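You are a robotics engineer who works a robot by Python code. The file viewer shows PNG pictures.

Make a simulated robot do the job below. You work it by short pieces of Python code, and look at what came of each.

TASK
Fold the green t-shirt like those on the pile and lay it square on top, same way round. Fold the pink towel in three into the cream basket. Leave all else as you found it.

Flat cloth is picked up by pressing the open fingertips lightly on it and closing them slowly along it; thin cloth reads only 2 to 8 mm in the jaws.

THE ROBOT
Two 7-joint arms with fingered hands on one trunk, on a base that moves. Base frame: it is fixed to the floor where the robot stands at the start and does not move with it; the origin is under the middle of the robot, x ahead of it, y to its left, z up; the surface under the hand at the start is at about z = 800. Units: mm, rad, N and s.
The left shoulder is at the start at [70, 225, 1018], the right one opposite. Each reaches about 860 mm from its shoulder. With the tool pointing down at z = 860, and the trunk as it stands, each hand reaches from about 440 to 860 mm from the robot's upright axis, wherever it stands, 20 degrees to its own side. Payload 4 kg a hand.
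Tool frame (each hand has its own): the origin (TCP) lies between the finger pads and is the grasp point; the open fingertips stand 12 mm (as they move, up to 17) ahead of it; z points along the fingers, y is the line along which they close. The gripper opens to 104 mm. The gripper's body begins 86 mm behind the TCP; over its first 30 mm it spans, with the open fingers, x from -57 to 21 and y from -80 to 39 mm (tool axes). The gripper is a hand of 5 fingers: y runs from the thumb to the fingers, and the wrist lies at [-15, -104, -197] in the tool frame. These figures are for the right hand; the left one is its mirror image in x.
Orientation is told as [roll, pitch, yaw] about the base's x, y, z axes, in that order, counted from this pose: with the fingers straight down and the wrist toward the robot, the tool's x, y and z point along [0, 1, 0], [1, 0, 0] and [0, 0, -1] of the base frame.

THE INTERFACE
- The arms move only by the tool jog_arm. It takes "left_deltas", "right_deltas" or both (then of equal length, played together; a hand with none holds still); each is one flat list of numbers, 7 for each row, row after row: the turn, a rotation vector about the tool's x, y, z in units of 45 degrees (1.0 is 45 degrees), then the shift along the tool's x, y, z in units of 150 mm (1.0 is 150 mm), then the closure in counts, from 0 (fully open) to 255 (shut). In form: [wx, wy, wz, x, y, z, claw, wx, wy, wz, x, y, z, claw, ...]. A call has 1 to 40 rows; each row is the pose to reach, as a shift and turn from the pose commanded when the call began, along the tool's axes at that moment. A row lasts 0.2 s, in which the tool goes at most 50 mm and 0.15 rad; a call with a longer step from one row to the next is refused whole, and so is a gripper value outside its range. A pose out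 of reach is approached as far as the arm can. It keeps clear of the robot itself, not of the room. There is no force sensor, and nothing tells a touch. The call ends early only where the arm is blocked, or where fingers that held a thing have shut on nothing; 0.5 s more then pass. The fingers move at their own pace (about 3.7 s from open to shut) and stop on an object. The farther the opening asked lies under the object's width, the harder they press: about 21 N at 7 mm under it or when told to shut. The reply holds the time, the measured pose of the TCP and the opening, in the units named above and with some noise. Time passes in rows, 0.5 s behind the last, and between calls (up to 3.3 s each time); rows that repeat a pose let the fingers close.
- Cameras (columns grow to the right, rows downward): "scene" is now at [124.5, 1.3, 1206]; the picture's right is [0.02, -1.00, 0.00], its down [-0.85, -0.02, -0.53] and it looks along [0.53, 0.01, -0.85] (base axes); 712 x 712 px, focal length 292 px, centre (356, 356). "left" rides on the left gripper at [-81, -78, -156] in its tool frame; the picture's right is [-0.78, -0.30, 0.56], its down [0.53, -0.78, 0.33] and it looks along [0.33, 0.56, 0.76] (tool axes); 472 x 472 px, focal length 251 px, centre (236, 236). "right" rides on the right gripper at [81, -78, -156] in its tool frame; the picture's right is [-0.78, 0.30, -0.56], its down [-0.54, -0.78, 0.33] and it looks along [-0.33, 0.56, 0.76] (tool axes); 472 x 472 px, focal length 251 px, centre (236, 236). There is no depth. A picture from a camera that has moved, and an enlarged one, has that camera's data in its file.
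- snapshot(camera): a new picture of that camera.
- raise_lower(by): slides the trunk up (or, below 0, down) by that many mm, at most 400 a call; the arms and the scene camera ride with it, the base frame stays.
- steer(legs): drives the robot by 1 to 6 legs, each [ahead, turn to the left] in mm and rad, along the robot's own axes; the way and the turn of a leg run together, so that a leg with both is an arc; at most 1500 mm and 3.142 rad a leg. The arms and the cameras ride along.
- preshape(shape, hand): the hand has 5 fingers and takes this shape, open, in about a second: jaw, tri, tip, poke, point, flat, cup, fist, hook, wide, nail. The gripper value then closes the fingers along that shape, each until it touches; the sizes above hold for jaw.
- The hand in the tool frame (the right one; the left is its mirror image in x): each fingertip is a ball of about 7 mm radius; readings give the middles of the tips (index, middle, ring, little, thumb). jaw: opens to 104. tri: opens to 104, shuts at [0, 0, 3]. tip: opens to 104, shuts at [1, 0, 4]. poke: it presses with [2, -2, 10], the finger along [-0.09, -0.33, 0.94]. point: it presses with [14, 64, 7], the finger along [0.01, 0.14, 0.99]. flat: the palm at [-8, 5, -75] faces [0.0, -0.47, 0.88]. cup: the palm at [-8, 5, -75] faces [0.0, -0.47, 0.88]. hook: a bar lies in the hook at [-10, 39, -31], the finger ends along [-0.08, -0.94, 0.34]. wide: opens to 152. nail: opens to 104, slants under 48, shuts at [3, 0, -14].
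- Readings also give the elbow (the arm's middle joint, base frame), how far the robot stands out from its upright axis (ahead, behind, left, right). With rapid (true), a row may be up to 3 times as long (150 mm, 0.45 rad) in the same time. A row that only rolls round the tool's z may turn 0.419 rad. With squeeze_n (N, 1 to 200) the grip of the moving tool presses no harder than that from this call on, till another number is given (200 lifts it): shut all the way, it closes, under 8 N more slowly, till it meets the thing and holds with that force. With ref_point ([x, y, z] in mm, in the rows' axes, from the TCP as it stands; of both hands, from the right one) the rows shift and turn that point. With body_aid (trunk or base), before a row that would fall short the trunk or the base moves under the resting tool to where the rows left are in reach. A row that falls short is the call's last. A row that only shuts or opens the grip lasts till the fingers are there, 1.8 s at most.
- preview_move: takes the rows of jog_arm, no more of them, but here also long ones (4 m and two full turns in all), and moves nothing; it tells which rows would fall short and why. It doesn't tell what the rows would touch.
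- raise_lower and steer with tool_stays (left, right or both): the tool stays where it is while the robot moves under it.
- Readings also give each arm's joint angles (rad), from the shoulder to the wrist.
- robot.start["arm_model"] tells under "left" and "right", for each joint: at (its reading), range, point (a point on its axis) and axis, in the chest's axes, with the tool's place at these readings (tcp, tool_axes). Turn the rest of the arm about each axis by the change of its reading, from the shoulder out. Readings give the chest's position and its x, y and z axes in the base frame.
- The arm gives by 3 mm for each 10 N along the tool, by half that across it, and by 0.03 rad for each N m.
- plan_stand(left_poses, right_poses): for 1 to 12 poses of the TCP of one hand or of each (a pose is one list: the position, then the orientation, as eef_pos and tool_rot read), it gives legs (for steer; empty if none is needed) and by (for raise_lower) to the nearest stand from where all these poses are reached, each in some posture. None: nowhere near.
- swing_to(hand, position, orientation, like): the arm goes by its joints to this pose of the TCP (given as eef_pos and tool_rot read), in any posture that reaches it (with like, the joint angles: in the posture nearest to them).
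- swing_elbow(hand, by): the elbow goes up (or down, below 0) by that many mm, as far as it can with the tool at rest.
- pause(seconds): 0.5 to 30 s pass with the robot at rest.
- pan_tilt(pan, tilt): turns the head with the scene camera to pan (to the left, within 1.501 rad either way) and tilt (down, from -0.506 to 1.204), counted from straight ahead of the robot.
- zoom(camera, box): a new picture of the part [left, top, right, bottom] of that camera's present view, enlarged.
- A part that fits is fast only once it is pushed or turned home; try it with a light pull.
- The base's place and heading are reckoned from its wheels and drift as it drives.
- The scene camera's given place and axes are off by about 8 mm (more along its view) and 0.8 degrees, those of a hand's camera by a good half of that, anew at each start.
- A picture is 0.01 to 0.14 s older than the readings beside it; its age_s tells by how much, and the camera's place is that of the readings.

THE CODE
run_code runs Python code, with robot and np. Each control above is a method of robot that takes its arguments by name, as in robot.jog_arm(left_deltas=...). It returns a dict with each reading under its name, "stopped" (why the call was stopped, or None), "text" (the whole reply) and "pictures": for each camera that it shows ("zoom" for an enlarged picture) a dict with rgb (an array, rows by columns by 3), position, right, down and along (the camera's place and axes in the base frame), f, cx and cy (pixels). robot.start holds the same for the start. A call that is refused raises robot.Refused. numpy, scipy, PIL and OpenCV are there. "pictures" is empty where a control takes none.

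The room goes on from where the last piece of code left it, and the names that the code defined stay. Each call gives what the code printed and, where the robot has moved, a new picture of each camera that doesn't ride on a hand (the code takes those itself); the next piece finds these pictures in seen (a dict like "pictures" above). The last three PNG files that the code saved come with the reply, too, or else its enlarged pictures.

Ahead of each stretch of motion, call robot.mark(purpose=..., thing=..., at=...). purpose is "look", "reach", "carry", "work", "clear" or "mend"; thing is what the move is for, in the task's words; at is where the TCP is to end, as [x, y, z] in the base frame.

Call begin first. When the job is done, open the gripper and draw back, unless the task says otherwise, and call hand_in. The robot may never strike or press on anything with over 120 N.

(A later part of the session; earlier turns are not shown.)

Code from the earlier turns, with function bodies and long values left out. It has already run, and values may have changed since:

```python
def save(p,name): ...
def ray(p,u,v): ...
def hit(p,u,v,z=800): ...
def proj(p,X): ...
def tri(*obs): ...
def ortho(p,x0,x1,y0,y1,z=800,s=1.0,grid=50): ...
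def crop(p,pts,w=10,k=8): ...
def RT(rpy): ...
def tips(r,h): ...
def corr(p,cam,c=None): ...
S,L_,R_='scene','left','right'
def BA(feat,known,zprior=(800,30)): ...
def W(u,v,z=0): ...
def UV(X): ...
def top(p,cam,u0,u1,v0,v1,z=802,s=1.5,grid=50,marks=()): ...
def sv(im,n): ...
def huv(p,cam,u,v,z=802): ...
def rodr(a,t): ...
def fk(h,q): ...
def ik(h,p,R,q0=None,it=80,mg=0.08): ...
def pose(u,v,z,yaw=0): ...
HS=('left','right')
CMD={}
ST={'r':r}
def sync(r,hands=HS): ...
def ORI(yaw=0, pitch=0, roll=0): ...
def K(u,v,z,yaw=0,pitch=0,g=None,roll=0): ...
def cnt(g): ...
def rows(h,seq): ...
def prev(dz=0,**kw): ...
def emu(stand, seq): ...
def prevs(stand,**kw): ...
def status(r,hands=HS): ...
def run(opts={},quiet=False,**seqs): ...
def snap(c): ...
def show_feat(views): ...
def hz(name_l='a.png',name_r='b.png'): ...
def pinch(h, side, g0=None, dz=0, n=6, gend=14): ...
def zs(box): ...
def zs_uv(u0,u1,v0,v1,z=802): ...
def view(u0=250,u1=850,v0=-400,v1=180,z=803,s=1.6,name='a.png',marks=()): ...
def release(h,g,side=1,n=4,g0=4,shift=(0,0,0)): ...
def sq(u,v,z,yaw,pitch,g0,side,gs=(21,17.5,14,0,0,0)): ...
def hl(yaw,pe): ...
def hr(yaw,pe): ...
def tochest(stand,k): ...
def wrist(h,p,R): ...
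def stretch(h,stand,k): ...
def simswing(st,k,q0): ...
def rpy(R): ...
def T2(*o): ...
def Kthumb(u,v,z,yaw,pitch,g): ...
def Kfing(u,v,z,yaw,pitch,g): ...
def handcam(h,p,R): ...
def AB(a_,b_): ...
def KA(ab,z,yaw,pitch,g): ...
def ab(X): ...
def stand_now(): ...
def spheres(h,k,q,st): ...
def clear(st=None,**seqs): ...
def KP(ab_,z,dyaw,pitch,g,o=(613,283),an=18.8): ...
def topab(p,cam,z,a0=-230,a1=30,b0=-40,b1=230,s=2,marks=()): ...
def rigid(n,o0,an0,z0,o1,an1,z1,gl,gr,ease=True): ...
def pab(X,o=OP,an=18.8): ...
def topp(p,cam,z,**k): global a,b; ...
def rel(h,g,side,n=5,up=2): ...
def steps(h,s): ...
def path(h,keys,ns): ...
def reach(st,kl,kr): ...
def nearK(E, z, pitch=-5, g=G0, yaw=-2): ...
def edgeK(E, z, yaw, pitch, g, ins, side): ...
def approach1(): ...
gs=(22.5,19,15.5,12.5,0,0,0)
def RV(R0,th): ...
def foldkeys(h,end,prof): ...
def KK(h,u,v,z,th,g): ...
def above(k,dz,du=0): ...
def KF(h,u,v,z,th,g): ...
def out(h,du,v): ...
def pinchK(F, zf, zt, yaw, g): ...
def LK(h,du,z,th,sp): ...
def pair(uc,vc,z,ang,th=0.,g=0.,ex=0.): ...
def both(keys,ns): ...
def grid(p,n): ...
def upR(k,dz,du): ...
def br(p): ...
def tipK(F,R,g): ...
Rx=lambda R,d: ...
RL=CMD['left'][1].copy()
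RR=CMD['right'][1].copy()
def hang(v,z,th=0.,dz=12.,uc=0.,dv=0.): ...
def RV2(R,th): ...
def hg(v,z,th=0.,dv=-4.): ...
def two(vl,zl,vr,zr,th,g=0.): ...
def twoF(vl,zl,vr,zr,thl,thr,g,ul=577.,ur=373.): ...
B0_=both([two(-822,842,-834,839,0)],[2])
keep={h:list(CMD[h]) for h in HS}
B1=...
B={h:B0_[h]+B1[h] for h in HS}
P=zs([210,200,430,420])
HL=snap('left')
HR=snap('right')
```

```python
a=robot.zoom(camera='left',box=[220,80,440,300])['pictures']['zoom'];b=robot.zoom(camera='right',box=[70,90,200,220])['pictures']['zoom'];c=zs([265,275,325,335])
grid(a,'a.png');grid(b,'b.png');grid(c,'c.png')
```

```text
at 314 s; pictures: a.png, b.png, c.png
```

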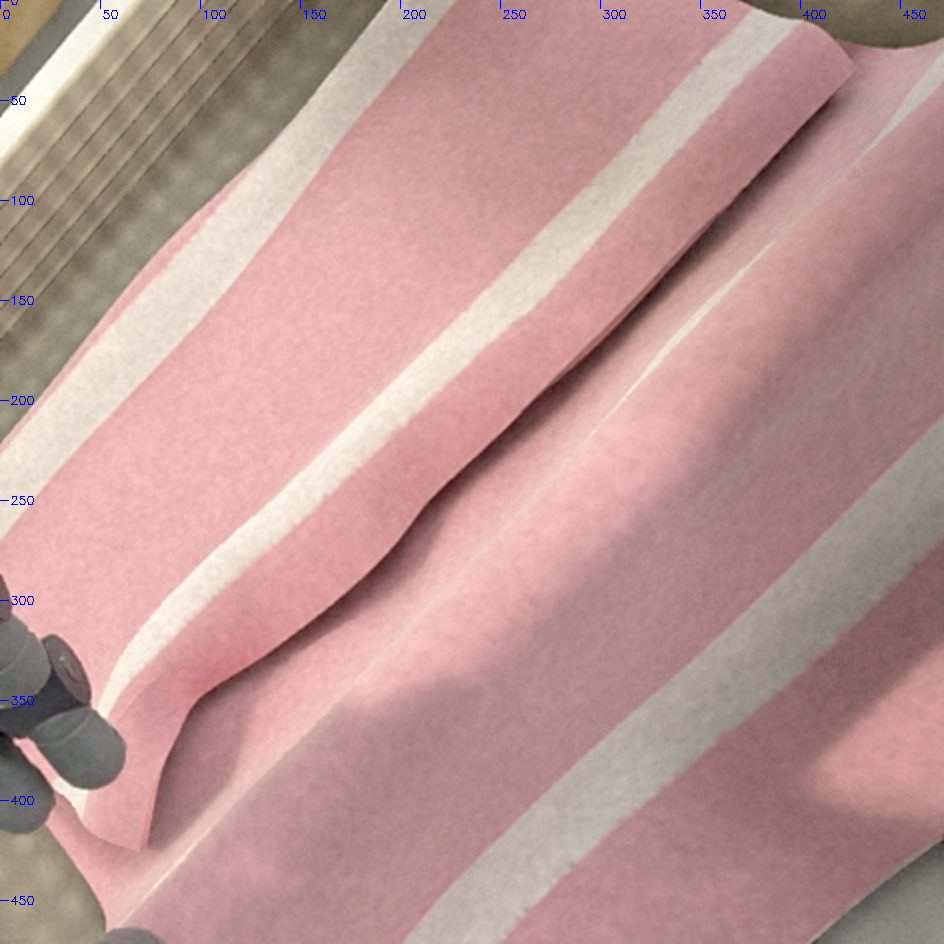

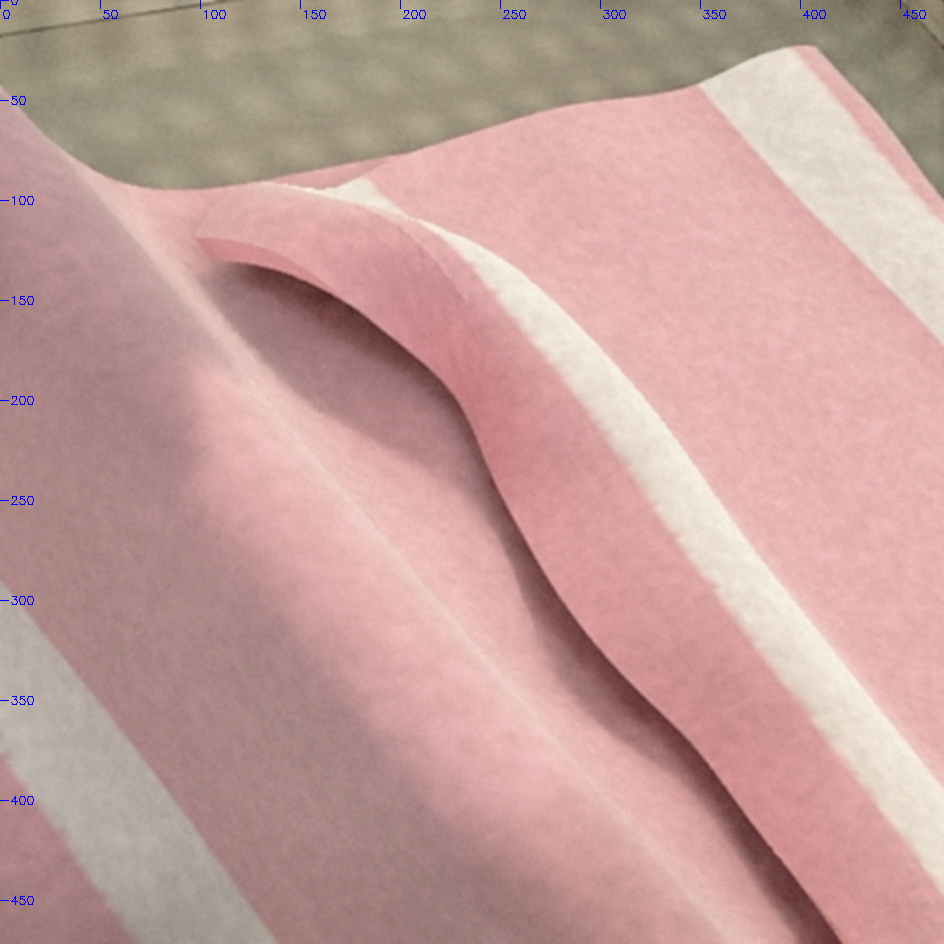

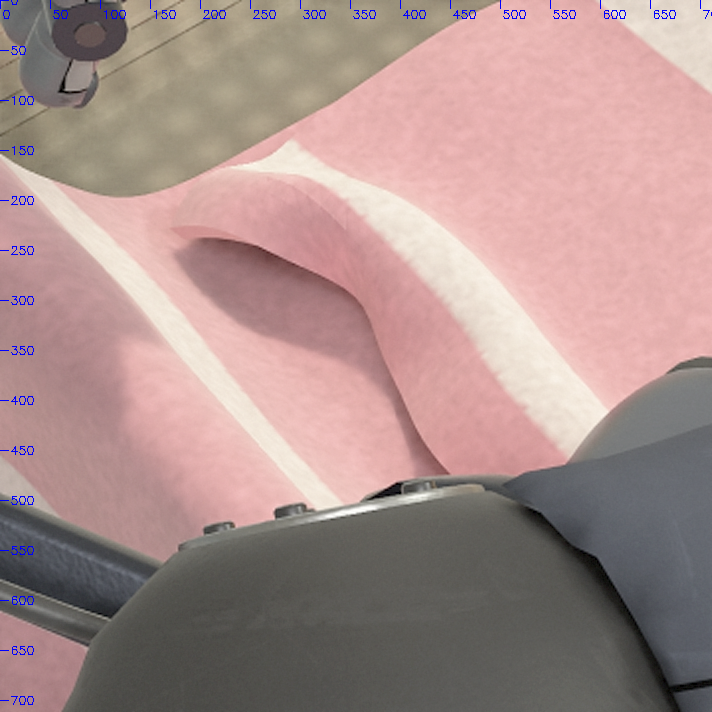

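```python
print('foot',T2((a,L_,97,352),(c,S,362,300),(b,R_,228,195)))
print('corner',T2((a,L_,73,424),(c,S,172,228),(b,R_,98,120)))
print('near corner',huv(a,L_,427,35,818))
for z in (822,828,834):
    print(z,'stripe5 front boundary',huv(c,S,420,300,z),huv(b,R_,275,185,z),huv(a,L_,90,322,z))
sv(np.hstack([top(P,S,320,650,-760,-640,z=805,s=2),top(HL,L_,320,650,-760,-640,z=805,s=2),top(HR,R_,320,650,-760,-640,z=805,s=2)]),'a.png')
for yr in (-70,-62,-55):
    kl=edgeK((599,-674),810,-97,-5,26,27,1);kr=edgeK((368,-673),810,yr,-5,26,27,1)
    print(yr,prev(left=[above(kl,60),above(kl,20),kl],right=[above(kr,60),above(kr,20),kr])[:400])
```

```text
foot (array([ 566.4, -818.2,  808.1]), [0.7, 1.8, 2.1])
corner (array([ 600.3, -793.3,  817.7]), [0.8, 0.7, 1.5])
near corner [ 354.5 -801.8  818. ]
822 stripe5 front boundary [ 545.5 -821.2  822. ] [ 555.1 -828.8  822. ] [ 557.5 -825.   822. ]
828 stripe5 front boundary [ 540.5 -819.   828. ] [ 550.4 -824.5  828. ] [ 557.3 -820.9  828. ]
834 stripe5 front boundary [ 535.5 -816.9  834. ] [ 545.7 -820.2  834. ] [ 557.  -816.8  834. ]
-70 right hand would fall short: row 1, 2, 3 (row 1: the arm would meet the robot's body; short by 7.0 mm and 0.017 rad; no clear posture reaches the last pose from here; it does with the base -100.0 mm ahead and 0.0 to the left; it does with the tool turned by [0.209, 0.157, 0.0] rad about the base axes; with body_aid the robot looks for a place from which the rows are in reach)
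left fingertips at th
-62 every row is in reach
left fingertips at the last pose, as now bent (base frame): [[765.0, -501.0, 807.0], [781.0, -498.0, 807.0], [797.0, -496.0, 812.0], [812.0, -494.0, 824.0], [764.0, -460.0, 805.0]]
right fingertips at the last pose, as now bent (base frame): [[567.0, -553.0, 808.0], [555.0, -565.0, 808.0], [544.0, -578.0, 812.0], [533.0, -588.0, 824.0], [534.0, -529.0, 806.0]]
-55 every row is in reach
left fingertips at the last pose, as now bent (base frame): [[765.0, -501.0, 807.0], [781.0, -498.0, 807.0], [797.0, -496.0, 812.0], [812.0, -494.0, 824.0], [764.0, -460.0, 805.0]]
right fingertips at the last pose, as now bent (base frame): [[569.0, -550.0, 808.0], [558.0, -564.0, 808.0], [548.0, -578.0, 812.0], [539.0, -589.0, 825.0], [533.0, -530.0, 806.0]]
at 314 s; pictures: scene, a.png
```

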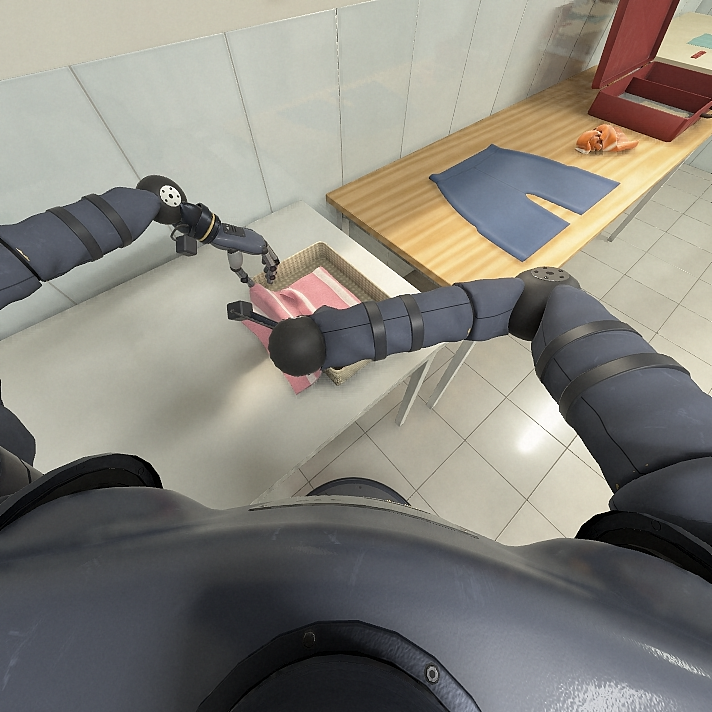

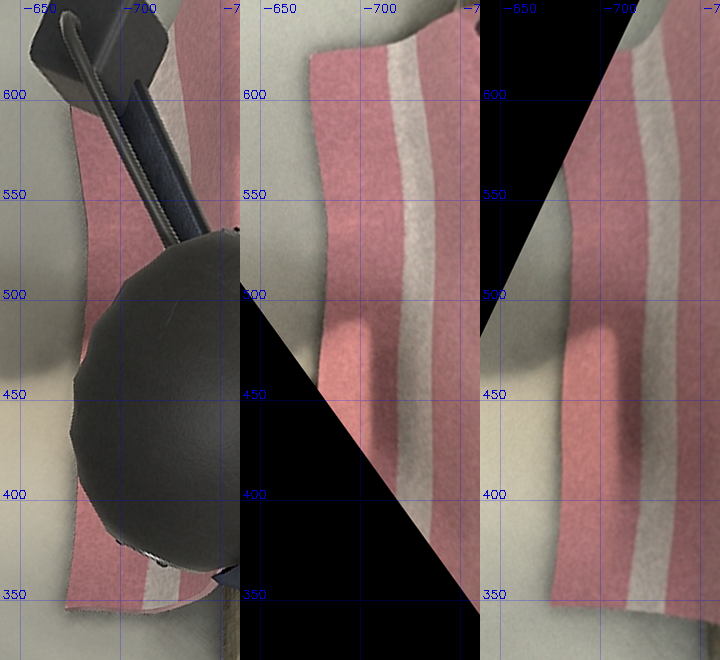

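```python
Rs=ORI(-102,10)
sl=path('left',[tipK(W(562,-812,868),Rs,16.),tipK(W(557,-820,840),Rs,14.),tipK(W(557,-831,825),Rs,14.),tipK(W(557,-836,820),Rs,14.),tipK(W(560,-832,850),Rs,16.)],[3,2,2,1,2])
robot.mark(purpose='work',thing='pink towel, smooth the first third',at=[float(x) for x in sl[7][0]])
r=run(left=sl)
c=zs([255,255,355,355]);grid(c,'c.png')
a=robot.zoom(camera='left',box=[200,60,460,320])['pictures']['zoom'];b=robot.zoom(camera='right',box=[70,90,200,220])['pictures']['zoom']
sv(np.hstack([br(a),br(b)]),'a.png')
```

```text
left uvz [ 561.9 -818.2  856.3] err [-1.   0.1 -0.2] rot err deg [ 0.1 -0.1 -0.1] gap 16.1
   tips [ 552.9 -831.   849.7] [ 570.  -834.2  850.6] [ 585.7 -837.7  853.8] [ 564.9 -802.1  854.9] q [1.33, 0.76, -1.59, 1.38, 1.62, -0.92, -0.43]
at 316 s; pictures: scene, c.png, a.png
```

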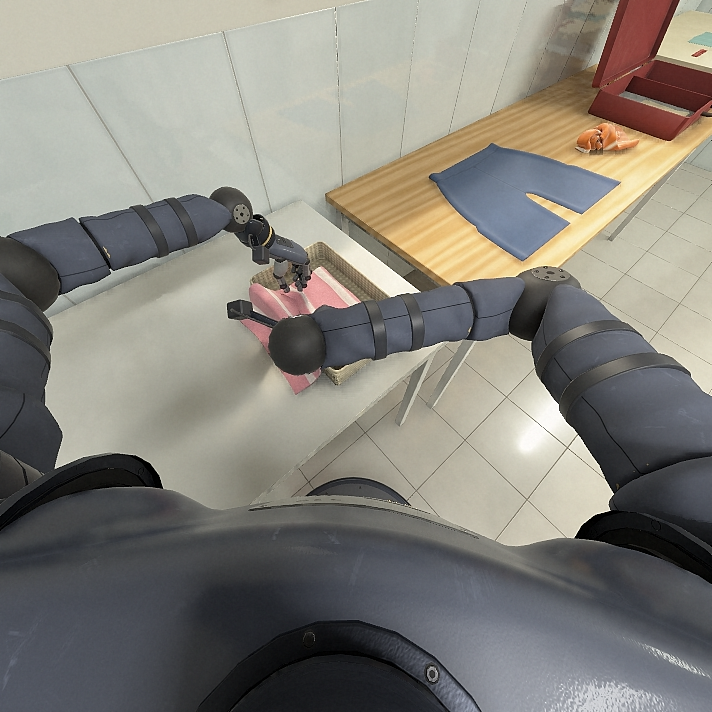

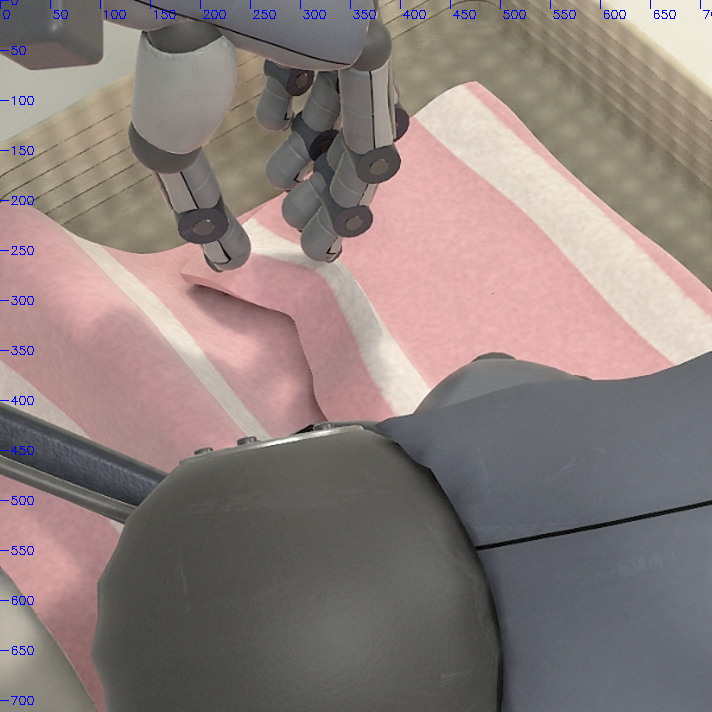

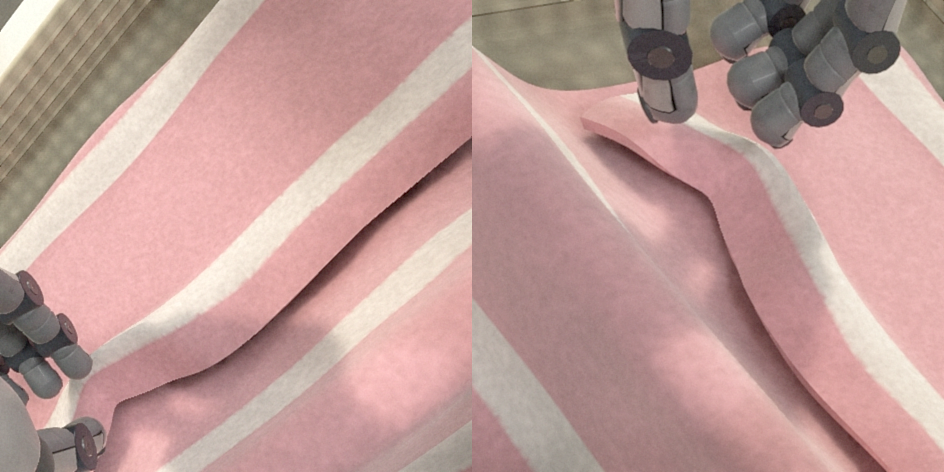

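```python
YL,YR=-99,-63
kl=edgeK((599,-675),810.5,YL,-5,26,27,1);kr=edgeK((367,-675),810.5,YR,-5,26,27,1)
def sh(k,du,dv,dz): return [k[0]+W(du,dv,dz),k[1],k[2]]
sl=path('left',[K(572,-795,890,-101,5,22),K(594,-705,892,YL,-3,26),sh(kl,0,3,35),kl],[2,3,3,3])
sr=path('right',[K(362,-742,897,-64,-2,26),K(368,-697,885,YR,-4,26),sh(kr,0,3,35),kr],[2,3,3,3])
print(steps('left',sl),steps('right',sr));clear(left=sl,right=sr)
robot.mark(purpose='reach',thing='pink towel, draped end',at=[float(x) for x in kr[0]])
r=run(left=sl,right=sr)
hz();view(280,700,-1020,-640,z=852,s=1.8,name='c.png');None
```

```text
(np.float64(37.73593430819753), 0.047972219164397506) (np.float64(17.89093546710812), 0.09395909987156192)
clearance [79, 69, 65, 61, 62, 63, 63, 64, 64, 64, 64] worst (61, 8, 8) lowest body 823 max u 681
left uvz [ 596.5 -681.6  814.2] err [-1.4  0.1  3.7] rot err deg [ 0.1 -0.3  0. ] gap 26.7
   tips [ 588.  -701.   812.3] [ 604.7 -702.8  812.7] [ 620.5 -705.4  815.7] [ 600.4 -660.8  809.5] q [1.04, 1.18, -1.48, 1.54, 2.03, -0.6, -0.99]
right uvz [ 367.3 -678.8  814.1] err [-2.7  2.2  3.6] rot err deg [ 0.1 -0.   0.2] gap 26.7
   tips [ 382.  -694.   812.2] [ 366.8 -702.6  811.7] [ 351.9 -709.8  815.7] [ 358.2 -661.3  810.2] q [0.93, -0.29, -1.74, 1.53, 0.32, -1.96, 2.04]
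at 319 s; pictures: scene, a.png, b.png, c.png
```

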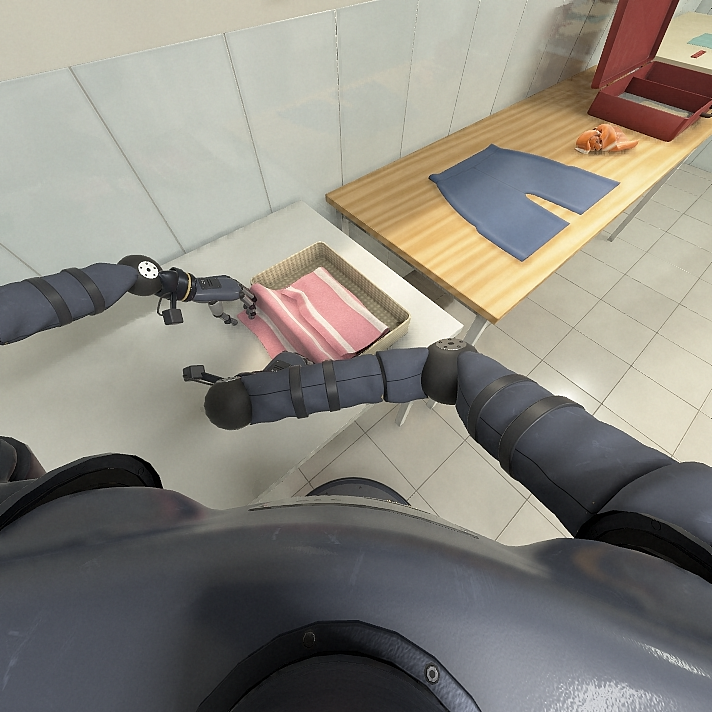

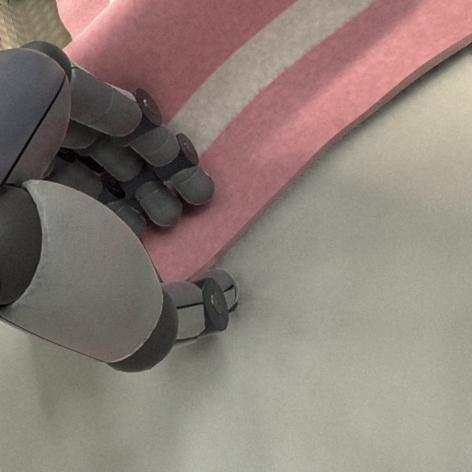

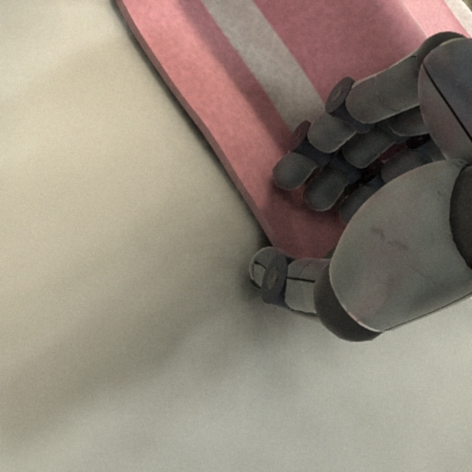

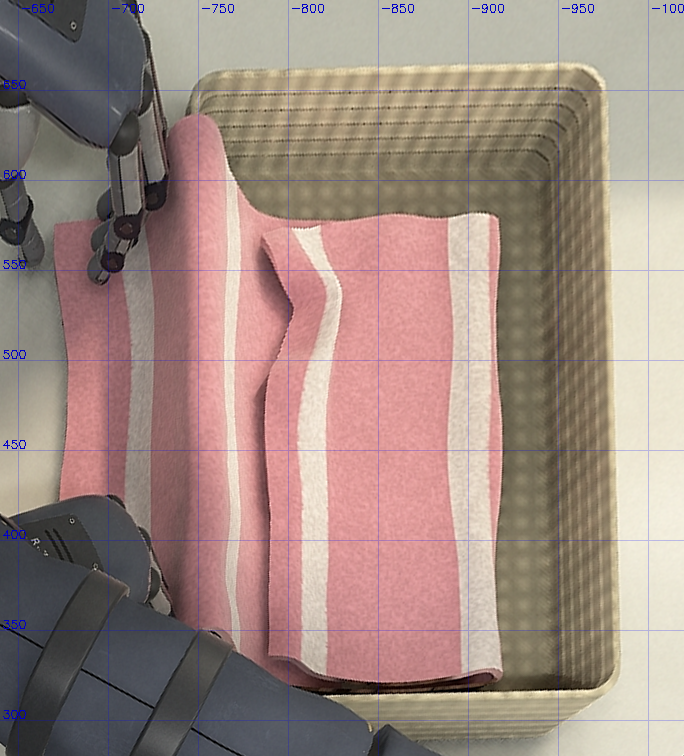

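```python
a=UV(CMD['left'][0]);b=UV(CMD['right'][0])
sl=sq(a[0],a[1],811.3,YL,-5,26,1,gs)[1:];sr=sq(b[0],b[1],811.3,YR,-5,26,1,gs)[1:]
robot.mark(purpose='reach',thing='pink towel, draped end',at=[float(x) for x in sr[-1][0]])
r=run(left=sl,right=sr)
pl=robot.zoom(camera='left',box=[170,180,350,360])['pictures']['zoom'];pr=robot.zoom(camera='right',box=[122,180,302,360])['pictures']['zoom']
sv(np.hstack([br(pl),br(pr)]),'b.png')
view(300,680,-990,-640,z=817,s=1.8,name='a.png');None
```

```text
left uvz [ 594.9 -691.9  813.4] err [-1.5  0.1  2.1] rot err deg [-0.1 -0.2  0. ] gap 6.0
   tips [ 587.6 -701.7  809.9] [ 603.9 -700.6  812.4] [ 620.6 -701.6  813.4] [ 593.1 -692.2  815.9] q [1.04, 1.16, -1.49, 1.53, 2.01, -0.6, -0.96]
right uvz [ 372.4 -689.3  813.3] err [-2.4  1.   2. ] rot err deg [-0.1  0.1  0.2] gap 8.5
   tips [ 381.5 -695.8  811.5] [ 367.  -702.5  811.5] [ 351.3 -709.   813.7] [ 375.3 -692.   817.2] q [0.83, -0.26, -1.65, 1.52, 0.17, -1.97, 1.91]
at 321 s; pictures: scene, b.png, a.png
```

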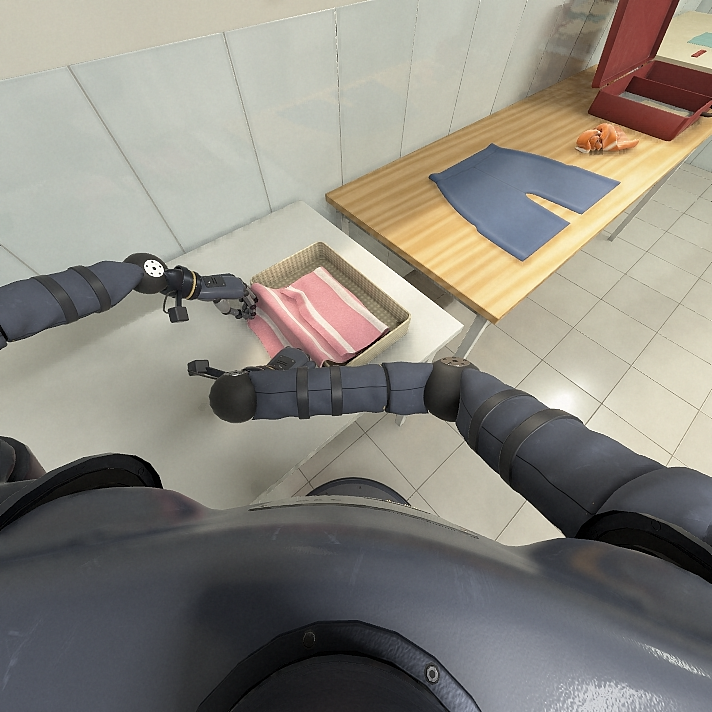

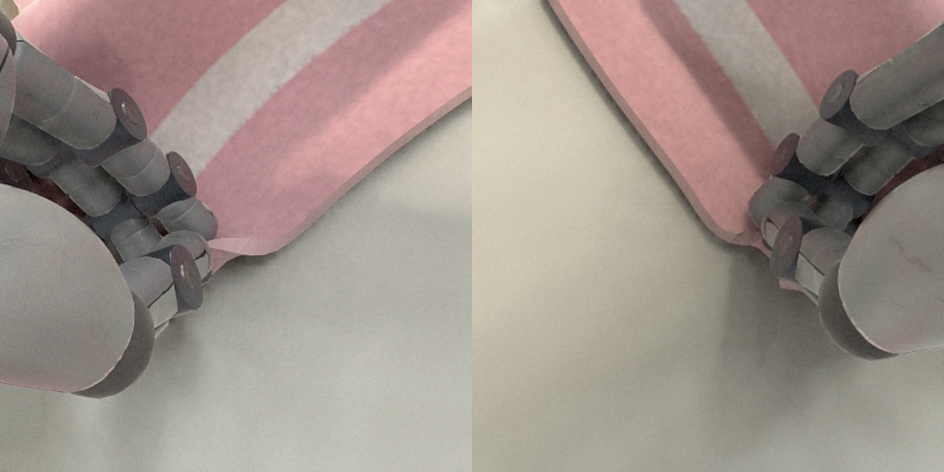

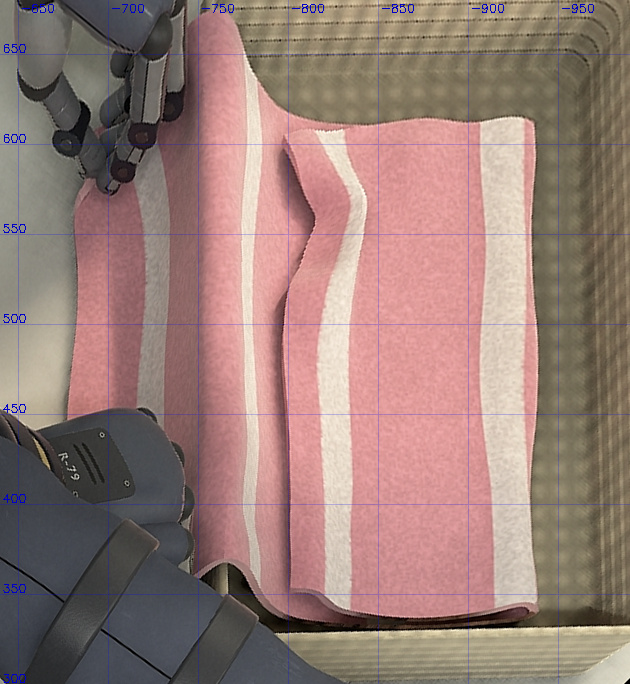

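```python
RL=CMD['left'][1].copy();RR=CMD['right'][1].copy();a=UV(CMD['left'][0]);b=UV(CMD['right'][0]);print(a,b)
def tw(v,z,th,f,g=0.): return {'left':[W(a[0]-7*f,v-1,z),RV2(RL,th),g],'right':[W(b[0]-7*f,v,z),RV2(RR,th),g]}
B=both([tw(-687,850,4,0),tw(-703,915,10,.1),tw(-768,958,16,.4),tw(-848,940,20,.75),tw(-902,888,19,.95),tw(-919,849,17,1)],[3,3,3,3,3,3])
print(steps('left',B['left']),steps('right',B['right']));clear(**B)
robot.mark(purpose='work',thing='pink towel, fold the last third in',at=[float(x) for x in B['right'][-1][0]])
r=run(**B)
P=zs([210,200,430,420]);grid(P,'b.png');HL=snap('left');HR=snap('right')
sv(np.hstack([HL['rgb'],HR['rgb']]).astype(np.uint8),'c.png')
sv(np.hstack([top(P,S,300,680,-990,-730,z=824,s=1.6),top(HL,L_,300,680,-990,-730,z=824,s=1.6),top(HR,R_,300,680,-990,-730,z=824,s=1.6)]),'a.png')
```

```text
[ 596.3 -692.   811.3] [ 374.8 -690.3  811.3]
(np.float64(29.412232217301014), 0.034906585039886626) (np.float64(29.412232217301035), 0.034906585039886626)
clearance [57, 57, 57, 57, 57, 57, 57, 57, 57, 57, 57, 57, 57, 57, 57, 57, 57, 57] worst (57, 8, 8) lowest body 835 max u 680
left uvz [ 592.7 -747.8  951.4] err [  3.4 172.2 102.4] rot err deg [-2.7 -0.9  0.1] gap 0.0
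   tips [ 583.  -753.7  946.5] [ 602.3 -754.   946.8] [ 619.8 -752.5  950.8] [ 591.6 -752.4  952.4] q [1.44, 1.0, -1.5, 1.53, 1.74, -1.09, -0.45]
right uvz [ 370.8 -745.8  951.5] err [  3.  173.2 102.5] rot err deg [-2.5 -0.6  0.1] gap 0.0
   tips [ 380.  -748.3  945.9] [ 362.5 -752.7  946.1] [ 347.3 -761.7  947.8] [ 370.  -742.8  949.1] q [1.33, -0.04, -1.51, 1.82, 0.86, -1.87, 2.08]
STOPPED stopped in row 9 (right hand): the held thing left the tool; the commanded pose is now the measured one
at 324 s; pictures: scene, b.png, c.png, a.png
```

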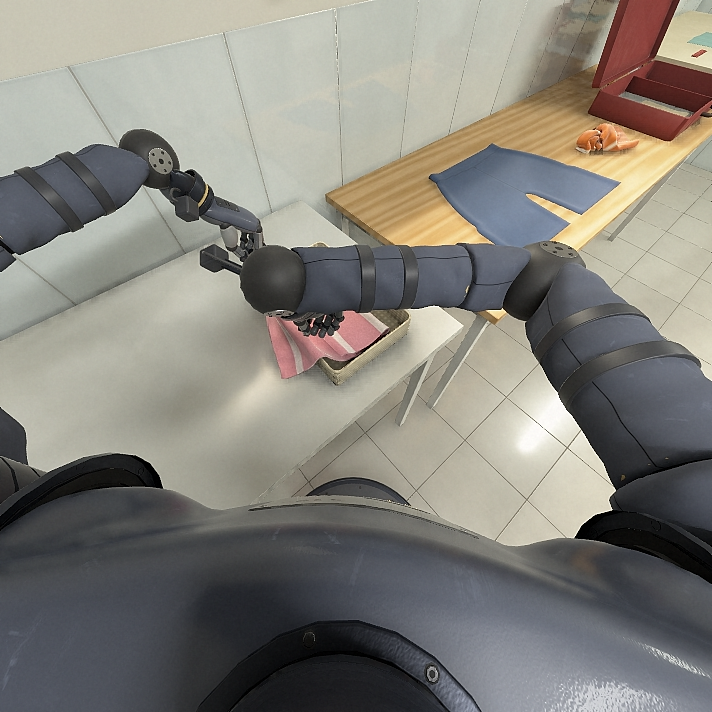

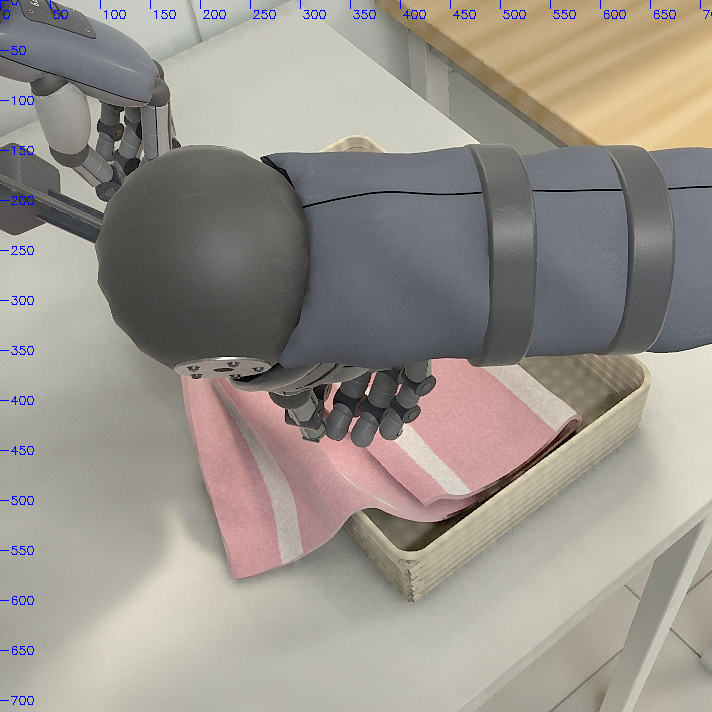

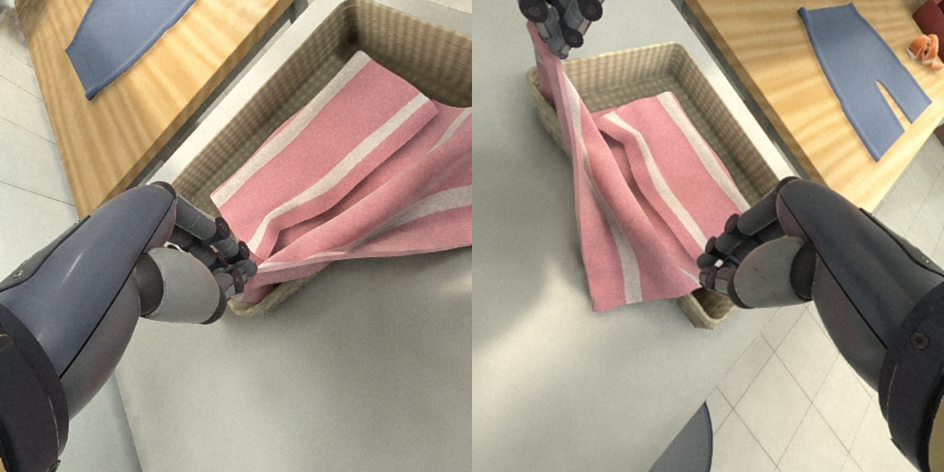

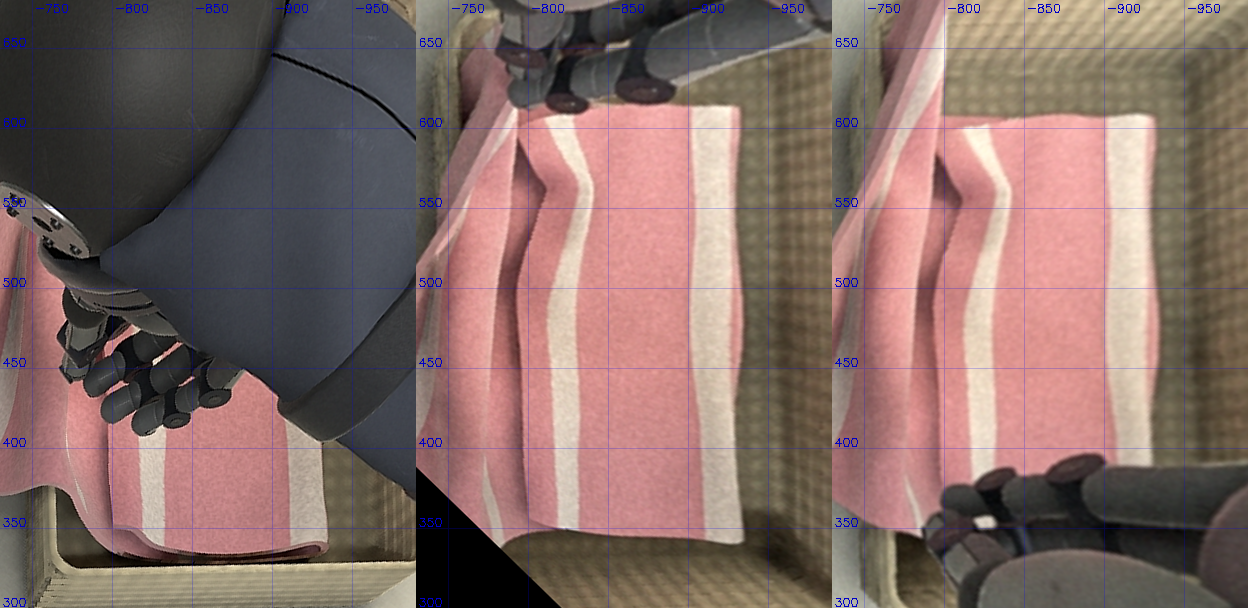

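```python
P=zs([230,280,370,420]);a=robot.zoom(camera='right',box=[40,140,260,360])['pictures']['zoom'];b=robot.zoom(camera='left',box=[200,140,472,412])['pictures']['zoom']
grid(P,'a.png');grid(a,'b.png');grid(b,'c.png');status(ST['r'])
```

```text
left uvz [ 592.7 -747.8  951.4] err [0. 0. 0.] rot err deg [0. 0. 0.] gap 0.0
   tips [ 583.  -753.7  946.5] [ 602.3 -754.   946.8] [ 619.8 -752.5  950.8] [ 591.6 -752.4  952.4] q [1.44, 1.0, -1.5, 1.53, 1.74, -1.09, -0.45]
right uvz [ 370.8 -745.8  951.5] err [0. 0. 0.] rot err deg [0. 0. 0.] gap 0.0
   tips [ 380.  -748.3  945.9] [ 362.5 -752.7  946.1] [ 347.3 -761.7  947.8] [ 370.  -742.8  949.1] q [1.33, -0.04, -1.51, 1.82, 0.86, -1.87, 2.08]
at 324 s; pictures: a.png, b.png, c.png
```

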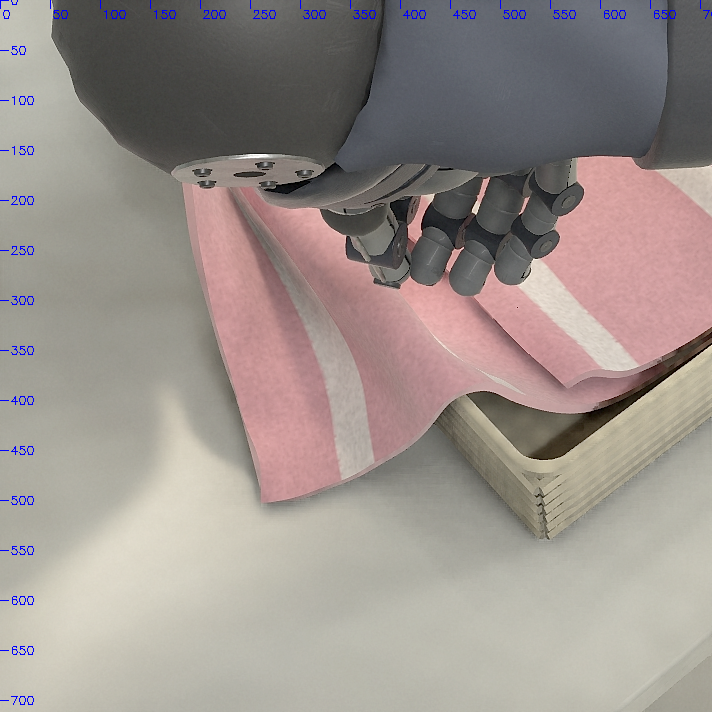

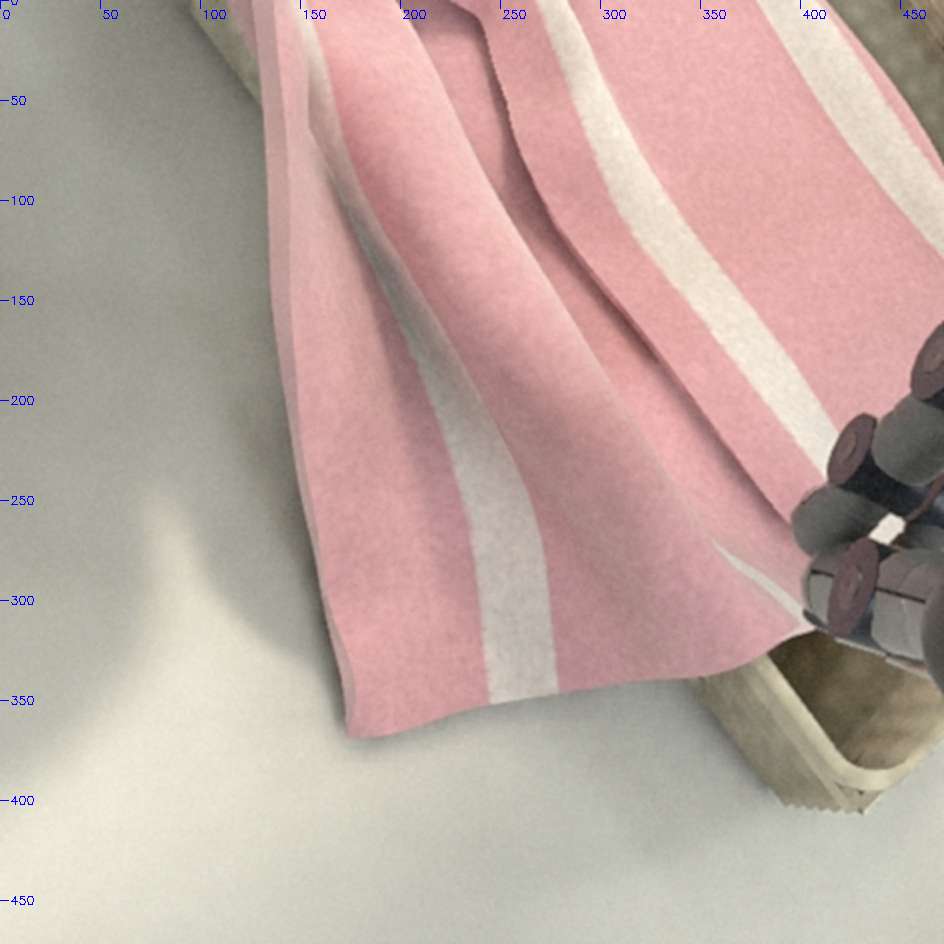

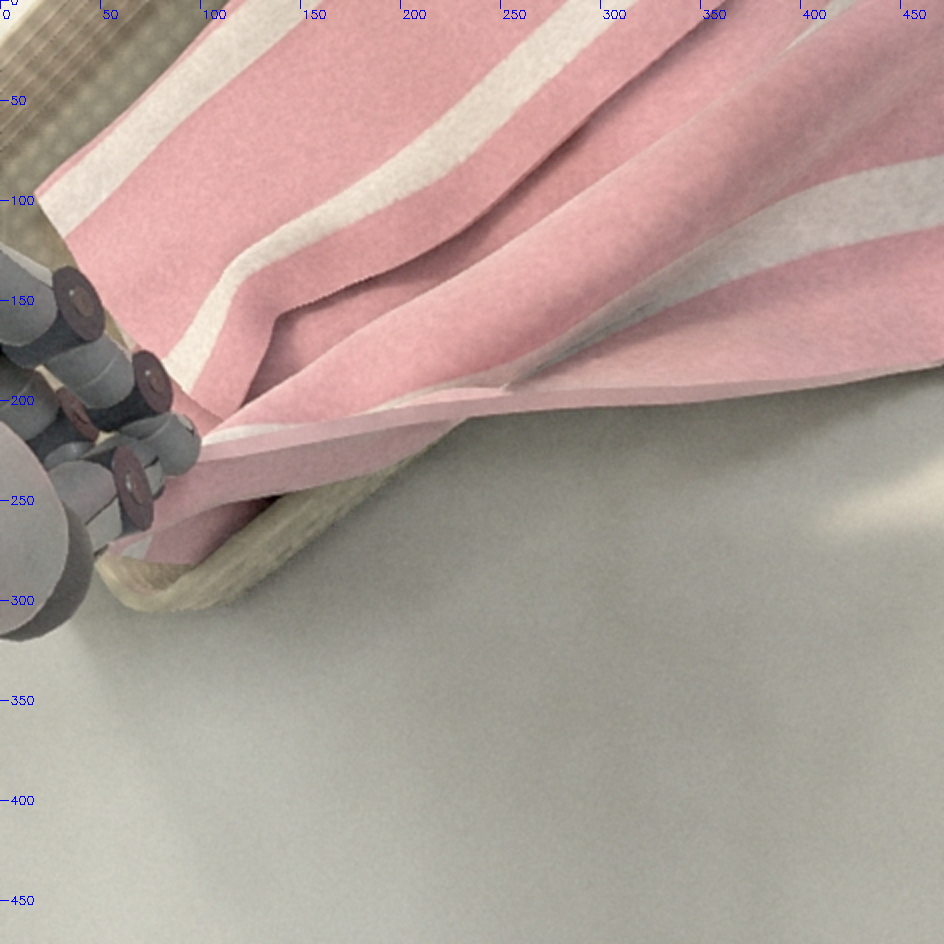

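```python
print('corner',T2((P,S,262,502),(a,R_,175,369)))
print('stripe side a',T2((P,S,342,479),(a,R_,246,351)),'b',T2((P,S,374,462),(a,R_,279,346)))
ER_=np.array([(175,369),(172,350),(167,322),(158,280),(148,225),(140,170),(135,110),(131,50)],float)
ts=np.linspace(0,len(ER_)-1,141);Ei=np.c_[np.interp(ts,range(len(ER_)),ER_[:,0]),np.interp(ts,range(len(ER_)),ER_[:,1])]
for q in [(256,475),(247,445),(236,410),(226,380),(207,310),(194,240)]:
    res=[T2((P,S,*q),(a,R_,*e)) for e in Ei];i=int(np.argmin([x[1][0] for x in res]));print(q,res[i],Ei[i])
print('edge by left cam', [T2((b,L_,470,184),(a,R_,*e)) for e in Ei][int(np.argmin([T2((b,L_,470,184),(a,R_,*e))[1][0] for e in Ei]))])
```

```text
corner (array([ 398.1, -670.4,  805.1]), [0.9, 0.9])
stripe side a (array([ 383.7, -702.8,  808.4]), [0.7, 0.7]) b (array([ 375.9, -716.3,  819.7]), [0.7, 0.7])
(256, 475) (array([ 403.3, -673.2,  818.7]), [0.0, 0.0]) [173.2 357.6]
(247, 445) (array([ 412.8, -677. ,  827.6]), [0.0, 0.0]) [169.5 336. ]
(236, 410) (array([ 424.2, -681.3,  837.5]), [0.0, 0.0]) [164.3 309.4]
(226, 380) (array([ 433.6, -684.7,  846.6]), [0.0, 0.0]) [159.3 286.3]
(207, 310) (array([ 459.1, -694.8,  860.7]), [0.0, 0.0]) [147.6 222.2]
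(194, 240) (array([ 488. , -708.3,  868.4]), [0.1, 0.1]) [138.2 149. ]
edge by left cam (array([ 418.3, -681.1,  768.7]), [0.0, 0.0])
at 324 s; pictures: none, as the robot has not moved
```

```python
sl=path('left',[[W(595,-716,915),RV2(RL,10),0.],[W(595,-700,878),RV2(RL,6),0.]],[4,3])
sr=path('right',[K(378,-700,915,-64,3,34),K(385,-684,868,-65,-3,34)],[4,3])
for k in sr: k[2]=34.
print(steps('left',sl),steps('right',sr));clear(left=sl,right=sr)
robot.mark(purpose='mend',thing='pink towel, near corner that slipped',at=[float(x) for x in sr[-1][0]])
r=run(left=sl,right=sr)
HL=snap('left');HR=snap('right');P=zs([210,260,390,440])
sv(np.hstack([HL['rgb'],HR['rgb']]).astype(np.uint8),'c.png');grid(P,'b.png')
sv(np.hstack([top(P,S,320,520,-780,-630,z=805,s=2.6),top(HL,L_,320,520,-780,-630,z=805,s=2.6),top(HR,R_,320,520,-780,-630,z=805,s=2.6)]),'a.png')
```

```text
(np.float64(15.809038049176657), 0.02327105669325774) (np.float64(20.024534866903707), 0.035387640818804224)
clearance [54, 52, 49, 47, 47, 47, 48] worst (47, 8, 8) lowest body 882 max u 678
left uvz [ 595.3 -698.8  877.8] err [ 0.3  1.2 -0.2] rot err deg [-0.1  0.   0.2] gap 0.0
   tips [ 585.6 -705.4  873.8] [ 604.9 -705.6  874.1] [ 622.4 -703.5  877.8] [ 593.7 -702.5  878.2] q [1.22, 1.17, -1.49, 1.61, 1.83, -0.8, -0.68]
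right uvz [ 385.2 -683.4  868.2] err [0.2 0.6 0.2] rot err deg [ 0.  0. -0.] gap 31.7
   tips [ 400.8 -703.1  865.2] [ 386.8 -709.3  865.2] [ 370.5 -717.2  869.4] [ 374.2 -660.4  863.8] q [1.19, -0.34, -1.75, 1.54, 0.65, -1.95, 2.17]
at 326 s; pictures: scene, c.png, b.png, a.png
```

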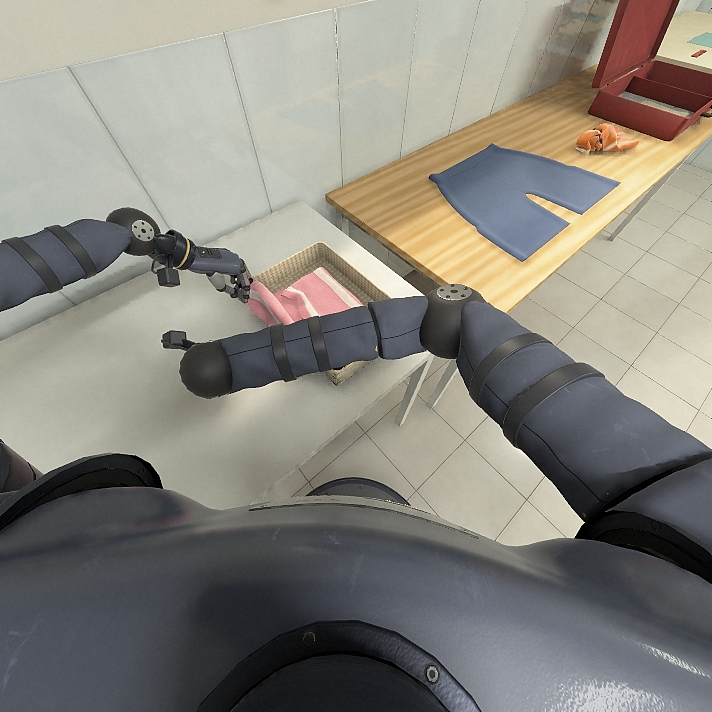

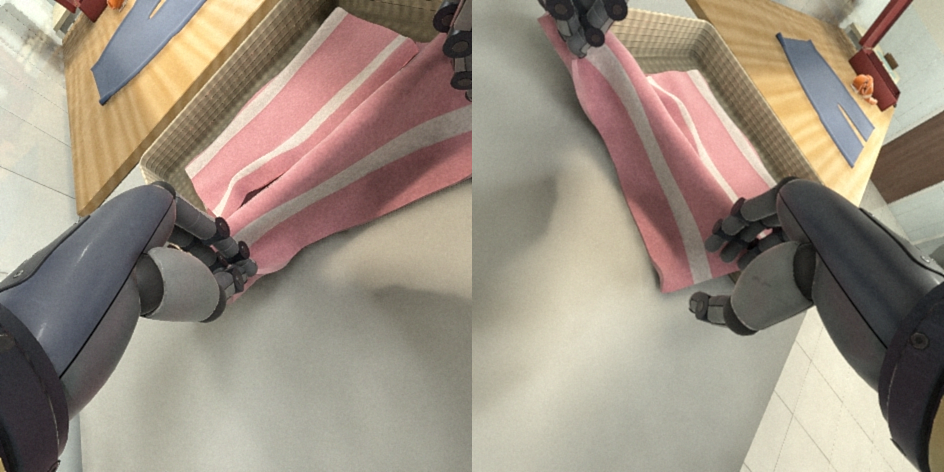

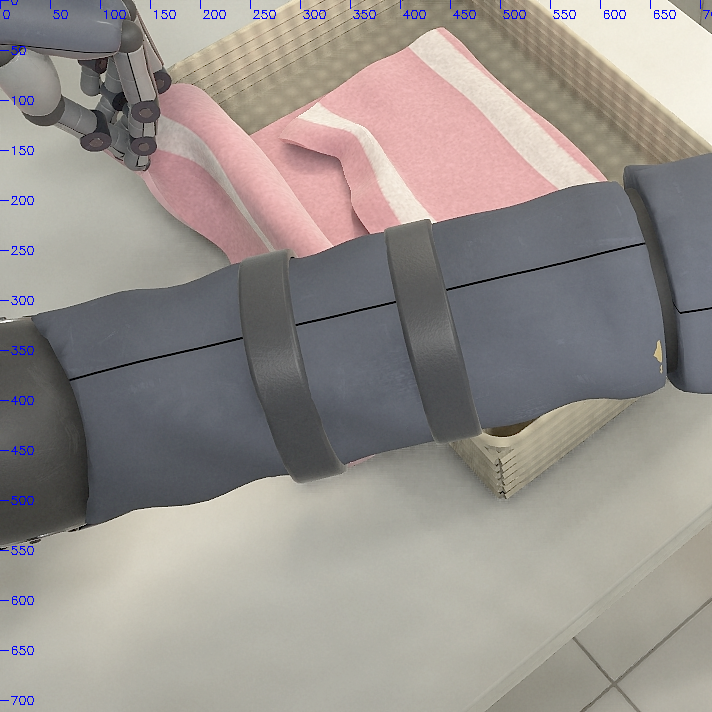

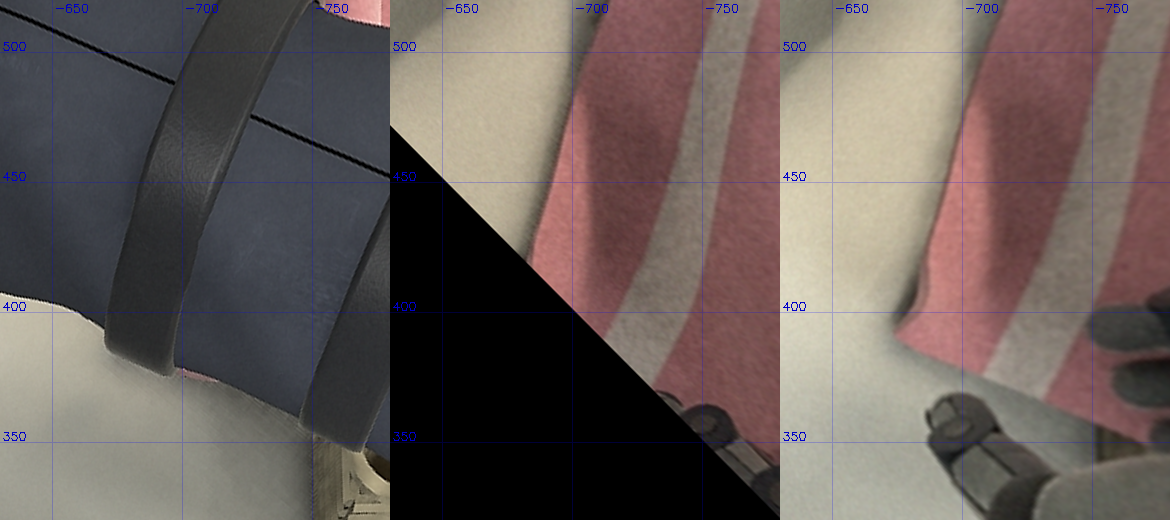

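```python
Rd=ORI(-65,1)
ks=[tipK(W(410,-701,835),Rd,36.),tipK(W(412,-703,810),Rd,36.),tipK(W(391,-686,810),Rd,36.),tipK(W(396,-697,832),ORI(-65,-3),38.)]
sr=path('right',ks,[2,3,4,2]);print(steps('right',sr));clear(right=sr)
robot.mark(purpose='mend',thing='pink towel, near corner that slipped',at=[float(x) for x in sr[-1][0]])
r=run(right=sr)
HL=snap('left');HR=snap('right');P=zs([210,260,390,440])
sv(np.hstack([HL['rgb'],HR['rgb']]).astype(np.uint8),'c.png')
sv(np.hstack([top(P,S,320,520,-780,-630,z=805,s=2.6),top(HL,L_,320,520,-780,-630,z=805,s=2.6),top(HR,R_,320,520,-780,-630,z=805,s=2.6)]),'a.png')
```

```text
(np.float64(16.75104240983712), 0.03490658503988659)
clearance [40, 35, 39, 43, 45, 48, 56, 64, 67, 65, 62] worst (35, 8, 8) lowest body 831 max u 678
Traceback (most recent call last):
  File "code170", line 5, in <module>
    r=run(right=sr)
  File "code12", line 21, in run
    if 'fall short' in t and not opts.get('body_aid'): raise RuntimeError(t)
                                                       ^^^^^^^^^^^^^^^^^^^^^
RuntimeError: right hand would fall short: row 1, 2, 3, 4, 5, 6, 7, 8, 9, 10, 11 (row 1: the arm would meet the robot's body; short by 11.0 mm and 0.017 rad; no clear posture reaches the last pose from here; it does with the base -100.0 mm ahead and 0.0 to the left; it does with the tool turned by [0.192, 0.175, 0.0] rad about the base axes; with body_aid the robot looks for a place from which the rows are in reach)
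right fingertips at the last pose, as now bent (base frame): [[583.0, -547.0, 832.0], [570.0, -559.0, 832.0], [558.0, -569.0, 836.0], [548.0, -582.0, 848.0], [546.0, -515.0, 830.0]]
at 326 s; pictures: scene
```

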